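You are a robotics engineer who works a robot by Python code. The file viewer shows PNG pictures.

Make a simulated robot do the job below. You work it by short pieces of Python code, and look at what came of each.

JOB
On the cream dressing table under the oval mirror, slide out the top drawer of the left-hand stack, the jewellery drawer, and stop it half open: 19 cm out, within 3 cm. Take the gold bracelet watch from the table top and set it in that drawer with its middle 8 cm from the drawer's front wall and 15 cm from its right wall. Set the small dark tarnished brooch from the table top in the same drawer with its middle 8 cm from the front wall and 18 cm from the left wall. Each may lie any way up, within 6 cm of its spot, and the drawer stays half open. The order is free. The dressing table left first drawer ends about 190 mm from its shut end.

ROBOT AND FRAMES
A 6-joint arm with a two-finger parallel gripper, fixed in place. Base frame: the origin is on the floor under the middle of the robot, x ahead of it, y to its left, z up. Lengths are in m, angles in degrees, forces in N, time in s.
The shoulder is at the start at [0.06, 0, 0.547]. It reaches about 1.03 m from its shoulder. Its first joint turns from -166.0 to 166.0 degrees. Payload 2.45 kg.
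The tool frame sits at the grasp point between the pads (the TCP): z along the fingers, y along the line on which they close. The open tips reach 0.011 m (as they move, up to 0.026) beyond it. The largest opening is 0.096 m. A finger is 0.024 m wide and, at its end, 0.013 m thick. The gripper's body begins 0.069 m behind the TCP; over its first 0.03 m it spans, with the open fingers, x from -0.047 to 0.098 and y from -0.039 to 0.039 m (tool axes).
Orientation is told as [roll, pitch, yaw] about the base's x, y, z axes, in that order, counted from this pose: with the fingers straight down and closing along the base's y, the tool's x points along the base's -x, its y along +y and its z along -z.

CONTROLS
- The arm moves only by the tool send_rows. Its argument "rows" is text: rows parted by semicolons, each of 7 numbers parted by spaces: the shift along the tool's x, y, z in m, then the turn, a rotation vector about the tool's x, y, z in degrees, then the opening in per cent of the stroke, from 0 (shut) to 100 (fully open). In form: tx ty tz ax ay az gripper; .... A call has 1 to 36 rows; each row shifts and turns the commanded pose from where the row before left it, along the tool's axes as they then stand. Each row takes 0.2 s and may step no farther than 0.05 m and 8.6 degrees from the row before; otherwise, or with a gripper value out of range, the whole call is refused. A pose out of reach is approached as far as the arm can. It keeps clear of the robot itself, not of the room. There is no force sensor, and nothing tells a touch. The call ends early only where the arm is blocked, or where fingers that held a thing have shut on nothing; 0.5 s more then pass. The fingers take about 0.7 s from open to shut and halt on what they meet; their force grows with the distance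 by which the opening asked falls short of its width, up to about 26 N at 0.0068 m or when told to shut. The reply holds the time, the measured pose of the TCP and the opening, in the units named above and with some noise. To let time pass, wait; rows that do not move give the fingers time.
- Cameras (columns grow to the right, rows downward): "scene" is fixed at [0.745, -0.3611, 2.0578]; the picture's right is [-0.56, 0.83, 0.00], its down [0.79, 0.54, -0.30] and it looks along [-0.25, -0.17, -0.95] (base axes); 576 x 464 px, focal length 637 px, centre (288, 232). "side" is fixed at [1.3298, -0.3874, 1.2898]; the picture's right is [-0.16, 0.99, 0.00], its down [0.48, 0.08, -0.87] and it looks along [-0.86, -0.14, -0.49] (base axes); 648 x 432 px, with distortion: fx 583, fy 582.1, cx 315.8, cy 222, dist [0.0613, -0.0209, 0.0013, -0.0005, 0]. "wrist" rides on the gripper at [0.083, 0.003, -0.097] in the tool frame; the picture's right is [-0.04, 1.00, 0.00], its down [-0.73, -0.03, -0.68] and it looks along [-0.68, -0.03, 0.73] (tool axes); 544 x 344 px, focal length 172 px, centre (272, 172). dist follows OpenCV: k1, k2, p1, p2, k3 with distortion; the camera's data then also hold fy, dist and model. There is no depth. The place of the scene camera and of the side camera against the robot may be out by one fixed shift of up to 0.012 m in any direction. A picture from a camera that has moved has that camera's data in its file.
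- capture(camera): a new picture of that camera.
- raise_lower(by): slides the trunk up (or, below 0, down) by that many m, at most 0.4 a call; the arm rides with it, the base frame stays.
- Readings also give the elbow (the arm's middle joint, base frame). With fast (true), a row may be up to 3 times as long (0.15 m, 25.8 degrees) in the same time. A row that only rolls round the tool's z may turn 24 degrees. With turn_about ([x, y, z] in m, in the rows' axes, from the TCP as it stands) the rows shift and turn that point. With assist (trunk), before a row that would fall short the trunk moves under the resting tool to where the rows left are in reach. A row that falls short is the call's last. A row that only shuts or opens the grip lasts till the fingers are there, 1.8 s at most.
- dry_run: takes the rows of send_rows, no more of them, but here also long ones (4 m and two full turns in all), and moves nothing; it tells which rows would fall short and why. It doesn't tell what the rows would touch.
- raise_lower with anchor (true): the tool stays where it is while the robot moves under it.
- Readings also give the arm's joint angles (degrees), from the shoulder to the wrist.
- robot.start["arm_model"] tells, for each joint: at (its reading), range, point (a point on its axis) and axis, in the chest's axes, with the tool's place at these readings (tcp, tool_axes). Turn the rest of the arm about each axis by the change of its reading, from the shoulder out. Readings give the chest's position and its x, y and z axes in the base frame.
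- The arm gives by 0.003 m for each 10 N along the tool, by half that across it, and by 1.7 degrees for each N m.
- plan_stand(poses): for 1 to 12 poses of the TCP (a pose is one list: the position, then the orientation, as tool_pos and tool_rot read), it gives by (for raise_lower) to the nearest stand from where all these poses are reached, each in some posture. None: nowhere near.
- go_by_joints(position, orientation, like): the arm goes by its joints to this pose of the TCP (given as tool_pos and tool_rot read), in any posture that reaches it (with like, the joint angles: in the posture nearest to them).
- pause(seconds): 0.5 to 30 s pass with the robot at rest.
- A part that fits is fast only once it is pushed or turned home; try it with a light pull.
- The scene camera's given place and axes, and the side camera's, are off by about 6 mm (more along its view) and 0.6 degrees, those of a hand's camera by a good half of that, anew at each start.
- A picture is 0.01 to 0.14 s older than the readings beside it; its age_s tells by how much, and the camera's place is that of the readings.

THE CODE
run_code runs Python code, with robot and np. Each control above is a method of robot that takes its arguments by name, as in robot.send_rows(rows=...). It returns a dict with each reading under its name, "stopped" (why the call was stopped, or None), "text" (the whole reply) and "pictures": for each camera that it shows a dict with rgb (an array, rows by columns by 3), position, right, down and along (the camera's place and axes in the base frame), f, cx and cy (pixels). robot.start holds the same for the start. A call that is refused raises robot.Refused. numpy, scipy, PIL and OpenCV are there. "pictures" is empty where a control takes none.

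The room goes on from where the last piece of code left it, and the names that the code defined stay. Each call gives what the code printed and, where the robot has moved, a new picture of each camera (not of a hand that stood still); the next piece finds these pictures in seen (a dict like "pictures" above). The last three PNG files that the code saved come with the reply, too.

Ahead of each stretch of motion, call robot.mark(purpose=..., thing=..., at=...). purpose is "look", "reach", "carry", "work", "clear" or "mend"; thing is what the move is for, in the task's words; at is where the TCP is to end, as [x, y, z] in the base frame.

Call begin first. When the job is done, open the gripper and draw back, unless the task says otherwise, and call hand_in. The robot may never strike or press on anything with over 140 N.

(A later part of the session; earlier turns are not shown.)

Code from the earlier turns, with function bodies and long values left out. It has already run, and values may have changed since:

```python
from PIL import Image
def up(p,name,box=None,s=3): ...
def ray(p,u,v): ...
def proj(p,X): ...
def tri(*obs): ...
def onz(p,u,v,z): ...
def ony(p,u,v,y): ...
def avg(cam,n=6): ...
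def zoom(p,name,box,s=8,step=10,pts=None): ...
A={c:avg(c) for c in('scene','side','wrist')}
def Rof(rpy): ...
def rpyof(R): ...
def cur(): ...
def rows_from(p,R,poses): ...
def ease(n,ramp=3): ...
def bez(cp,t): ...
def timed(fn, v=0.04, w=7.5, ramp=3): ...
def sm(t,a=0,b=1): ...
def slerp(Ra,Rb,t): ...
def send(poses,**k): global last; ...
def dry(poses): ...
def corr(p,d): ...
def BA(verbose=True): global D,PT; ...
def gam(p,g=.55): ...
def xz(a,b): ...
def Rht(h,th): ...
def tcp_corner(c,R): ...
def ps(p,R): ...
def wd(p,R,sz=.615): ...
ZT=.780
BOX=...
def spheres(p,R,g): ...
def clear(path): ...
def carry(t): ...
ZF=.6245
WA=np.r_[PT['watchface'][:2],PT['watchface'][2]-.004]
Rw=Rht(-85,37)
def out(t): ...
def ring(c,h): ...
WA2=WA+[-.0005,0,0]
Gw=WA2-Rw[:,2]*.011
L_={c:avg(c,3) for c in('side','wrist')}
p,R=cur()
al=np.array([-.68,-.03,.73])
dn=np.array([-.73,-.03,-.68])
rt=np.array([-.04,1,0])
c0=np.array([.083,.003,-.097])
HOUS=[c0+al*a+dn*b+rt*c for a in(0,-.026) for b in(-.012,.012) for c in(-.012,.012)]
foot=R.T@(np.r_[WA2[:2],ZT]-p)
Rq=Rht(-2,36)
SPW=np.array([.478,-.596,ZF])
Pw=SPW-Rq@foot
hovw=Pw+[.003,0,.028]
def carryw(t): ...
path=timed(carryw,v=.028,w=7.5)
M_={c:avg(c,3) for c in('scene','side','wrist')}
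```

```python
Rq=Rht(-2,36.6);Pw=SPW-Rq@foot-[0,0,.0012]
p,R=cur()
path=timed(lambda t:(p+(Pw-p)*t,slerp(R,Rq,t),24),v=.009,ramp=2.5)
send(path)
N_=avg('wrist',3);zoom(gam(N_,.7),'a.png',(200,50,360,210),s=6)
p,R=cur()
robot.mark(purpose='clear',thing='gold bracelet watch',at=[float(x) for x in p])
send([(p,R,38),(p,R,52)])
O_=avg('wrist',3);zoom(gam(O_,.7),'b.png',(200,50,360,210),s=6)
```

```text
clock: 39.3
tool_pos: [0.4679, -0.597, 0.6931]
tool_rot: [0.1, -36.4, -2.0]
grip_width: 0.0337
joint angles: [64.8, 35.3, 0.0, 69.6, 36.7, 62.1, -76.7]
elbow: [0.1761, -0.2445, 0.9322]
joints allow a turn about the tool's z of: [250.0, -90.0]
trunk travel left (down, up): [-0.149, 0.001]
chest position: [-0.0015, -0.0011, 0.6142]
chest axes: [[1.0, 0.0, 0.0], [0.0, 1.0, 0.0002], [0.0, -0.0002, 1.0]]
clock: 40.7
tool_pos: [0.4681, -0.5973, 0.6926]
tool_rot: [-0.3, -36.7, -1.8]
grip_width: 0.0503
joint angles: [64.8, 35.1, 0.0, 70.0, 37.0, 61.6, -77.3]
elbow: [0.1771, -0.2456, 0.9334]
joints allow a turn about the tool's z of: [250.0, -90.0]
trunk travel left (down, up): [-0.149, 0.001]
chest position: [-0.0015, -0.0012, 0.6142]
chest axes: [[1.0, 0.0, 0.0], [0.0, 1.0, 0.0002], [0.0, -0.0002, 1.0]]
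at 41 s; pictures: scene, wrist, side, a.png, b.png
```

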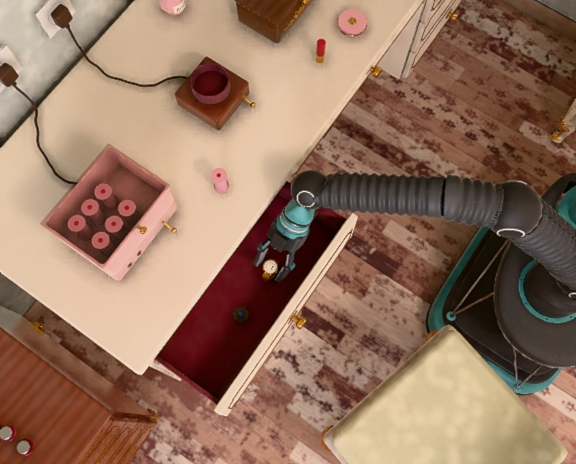

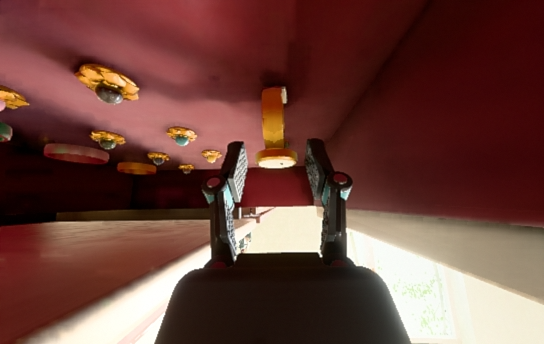

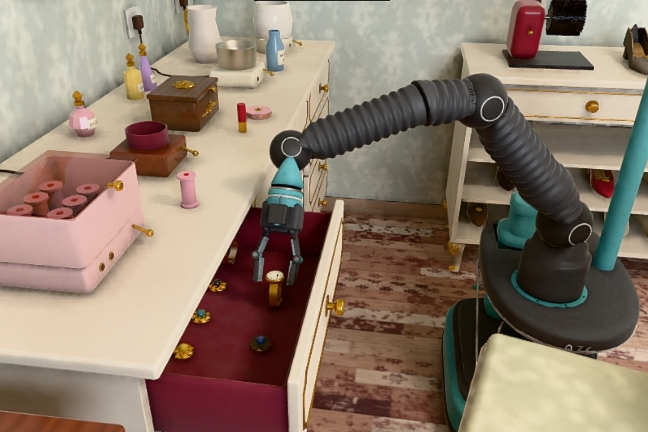

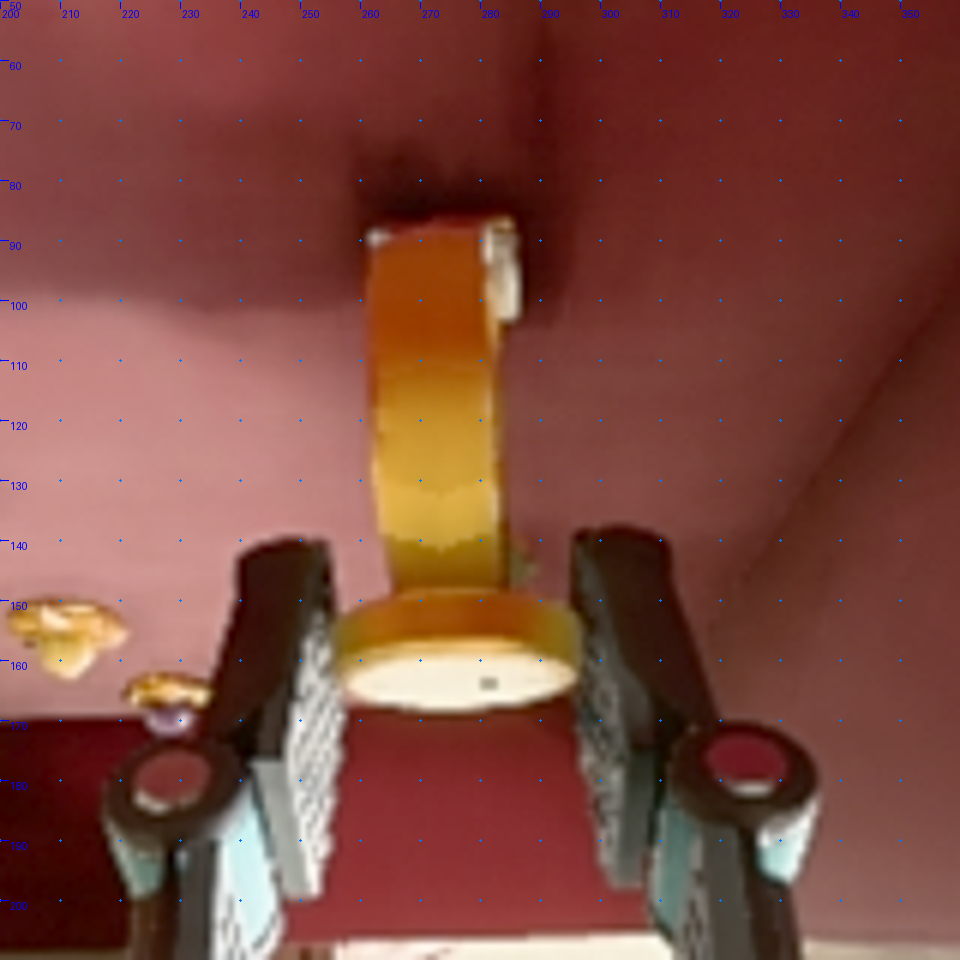

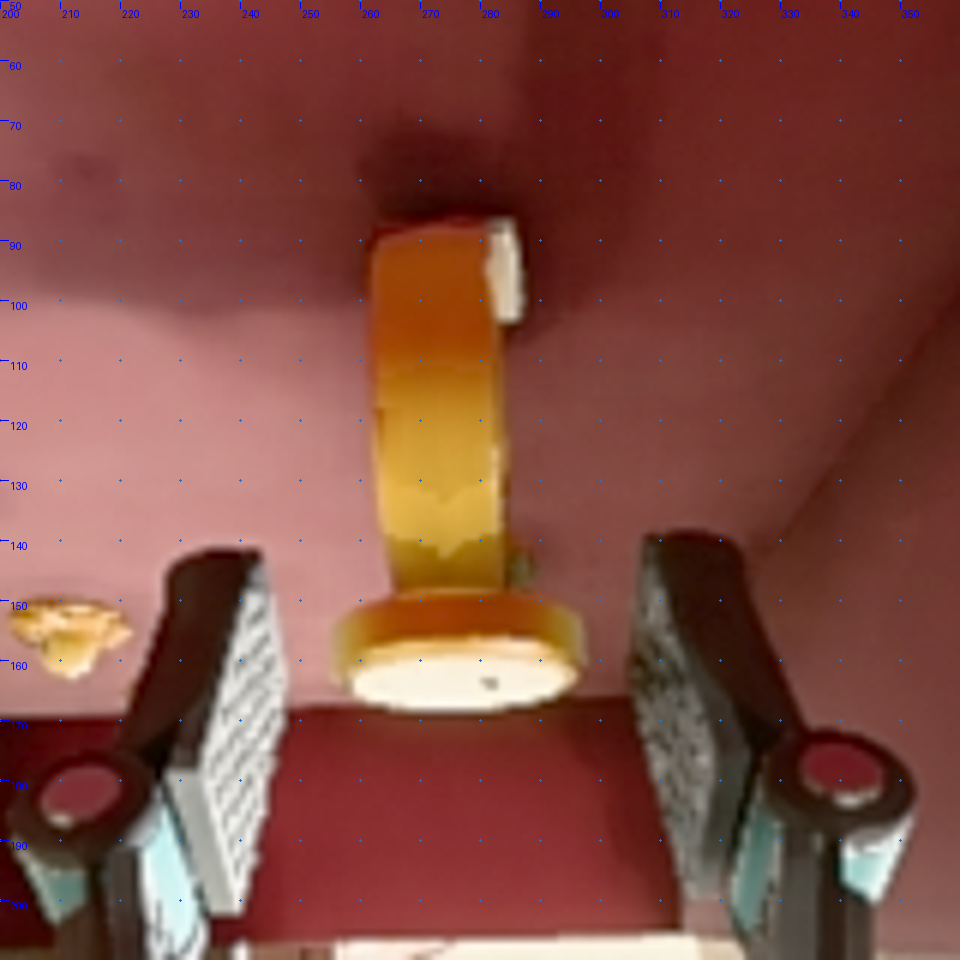

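```python
p,R=cur();e=np.array([.46,-.52,.91])
robot.mark(purpose='clear',thing='gold bracelet watch',at=[float(x) for x in e])
def back(t):
    x=bez([p,p+[.004,0,.13],p+[0,0,.20],e],t);return (x,R,52+48*sm(x[2],.80,.90))
path=timed(back,v=.035);clear(path)
send(path)
Z={c:avg(c,5) for c in('scene','side')}
zoom(gam(Z['scene'],.7),'a.png',(210,230,330,345),s=8)
zoom(gam(Z['side'],.7),'b.png',(170,230,360,370),s=6)
d=np.abs(Z['side']['rgb'].astype(int)-A['side']['rgb']).clip(0,85)*3;Image.fromarray(d.astype(np.uint8)).save('c.png')
```

```text
{'table': (0.021, 'knuckle', 2), 'front': (0.029, 'knuckle', 1), 'rwall': (0.003, 'cam', 0), 'lwall': (0.281, 'tip', 2), 'floor': (0.05, 'tip', 0), 'roller': (0.113, 'knuckle', 2), 'pink': (0.138, 'knuckle', 5)} reach 0.768 rows 10
clock: 43.2
tool_pos: [0.4633, -0.5186, 0.9087]
tool_rot: [-0.7, -36.4, -1.9]
grip_width: 0.0954
joint angles: [62.0, 24.7, 0.0, 54.3, 31.0, 81.7, -59.3]
elbow: [0.1588, -0.1826, 0.9737]
joints allow a turn about the tool's z of: [230.0, -110.0]
trunk travel left (down, up): [-0.149, 0.001]
chest position: [-0.0015, -0.0012, 0.6141]
chest axes: [[1.0, 0.0, -0.0001], [0.0, 1.0, 0.0002], [0.0001, -0.0002, 1.0]]
at 43 s; pictures: scene, wrist, side, a.png, b.png, c.png
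```

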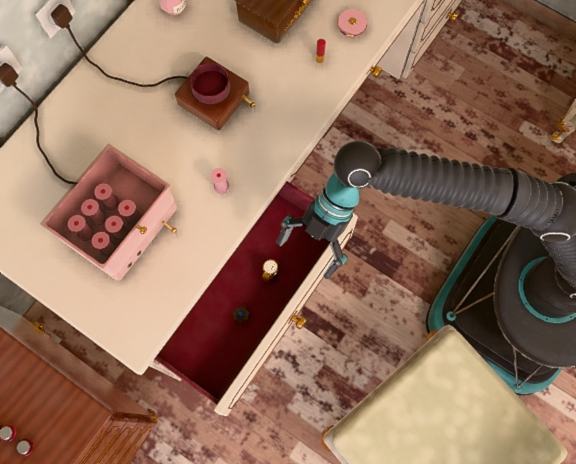

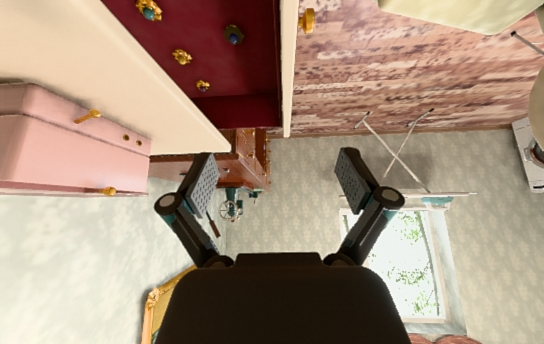

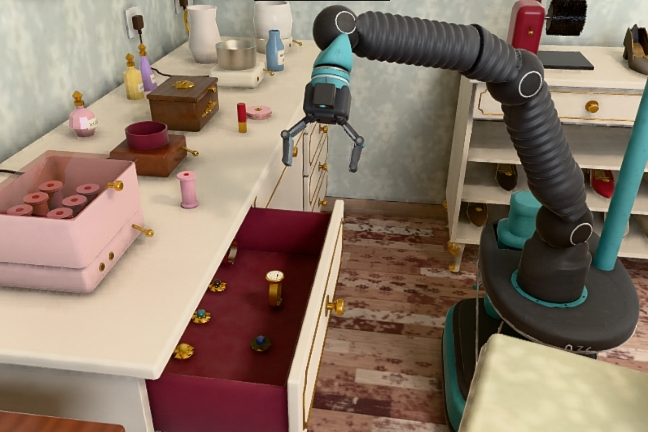

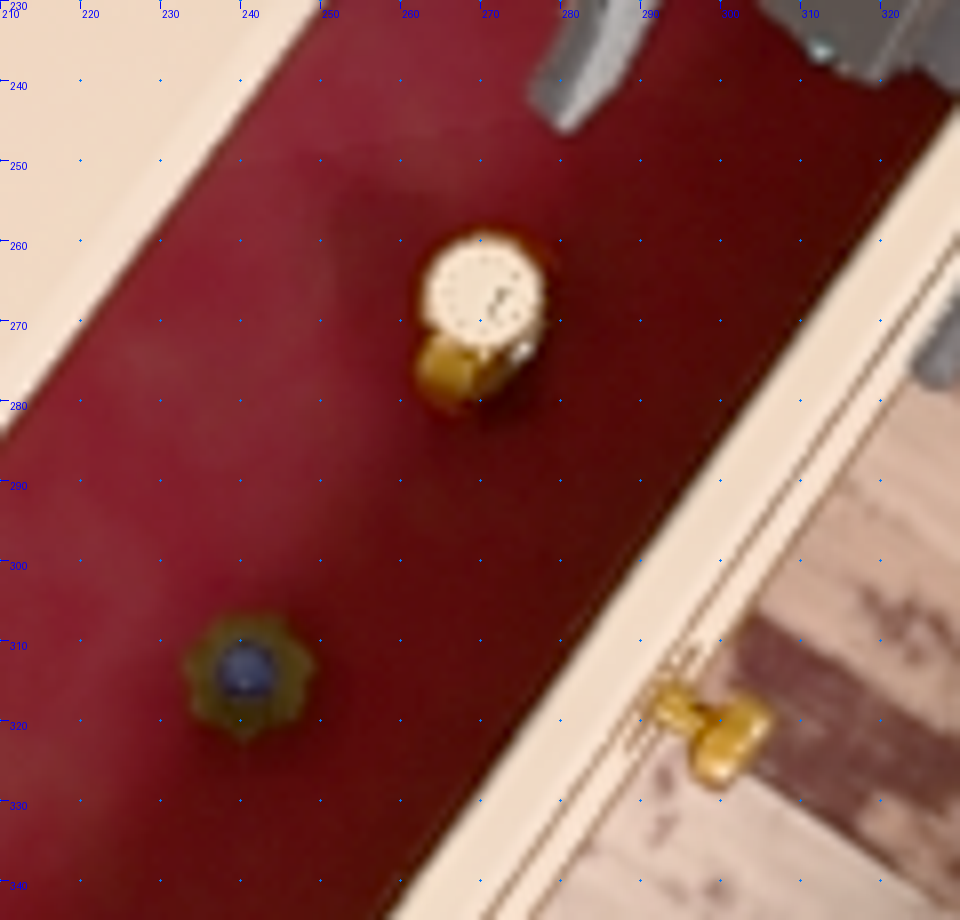

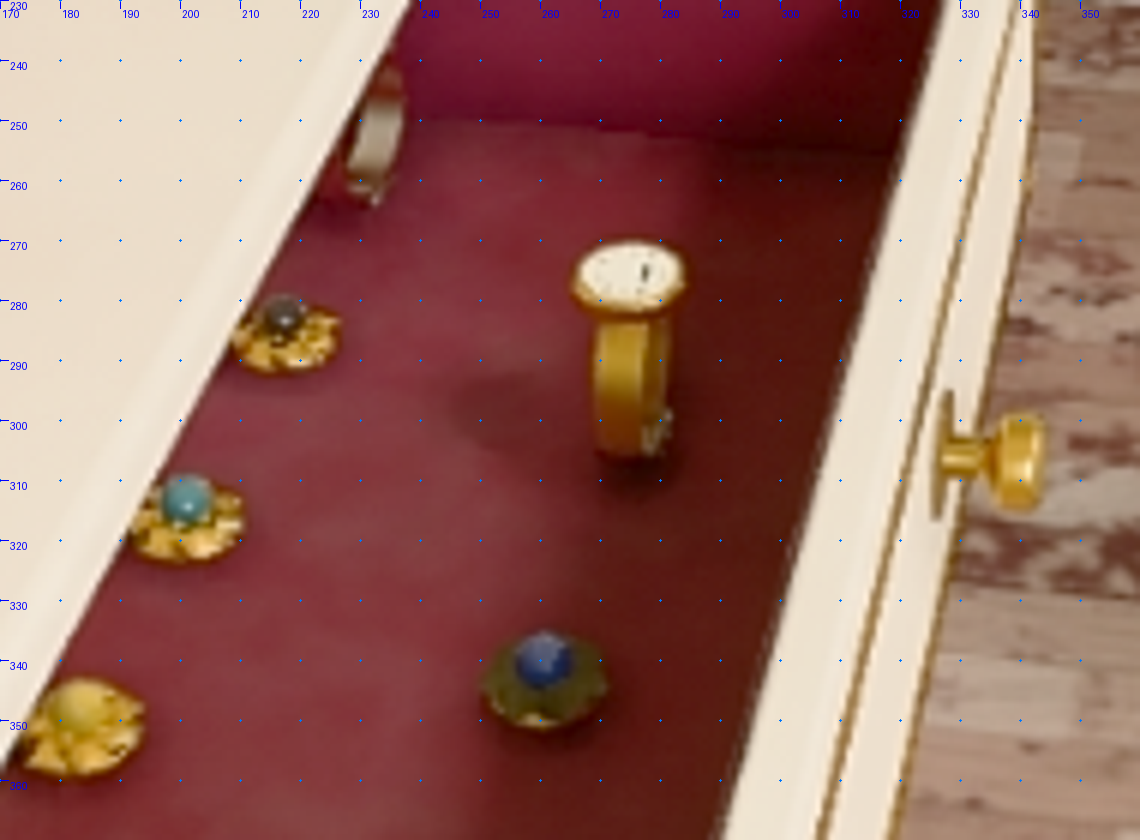

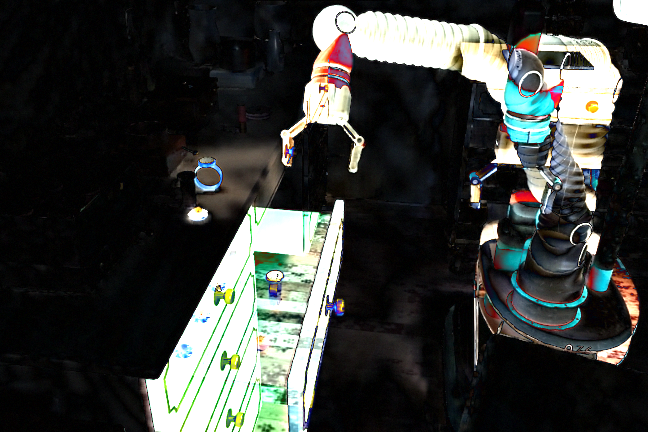

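```python
sc=corr(Z['scene'],D['scene']);sd=corr(Z['side'],D['side'])
w=tri((sc,270.3,266.3),(sd,275,276))[0];b=tri((sc,240.8,313.8),(sd,260.7,340))[0];k=tri((sc,301.2,322.5),(sd,339.7,306.8))[0]
print('drawer out',k[1]-PT['knob'][1]);print('watch front/right',-.517-w[1],w[0]-.308,w[2]);print('brooch front/left',-.517-b[1],.775-b[0],b[2])
```

```text
drawer out 0.19273484470307028
watch front/right 0.08009999999999995 0.1683 0.6834
brooch front/left 0.0796 0.17980000000000007 0.6352
at 43 s; pictures: none, as the robot has not moved
```

Request:
hand_in()

```text
Handed in.
```

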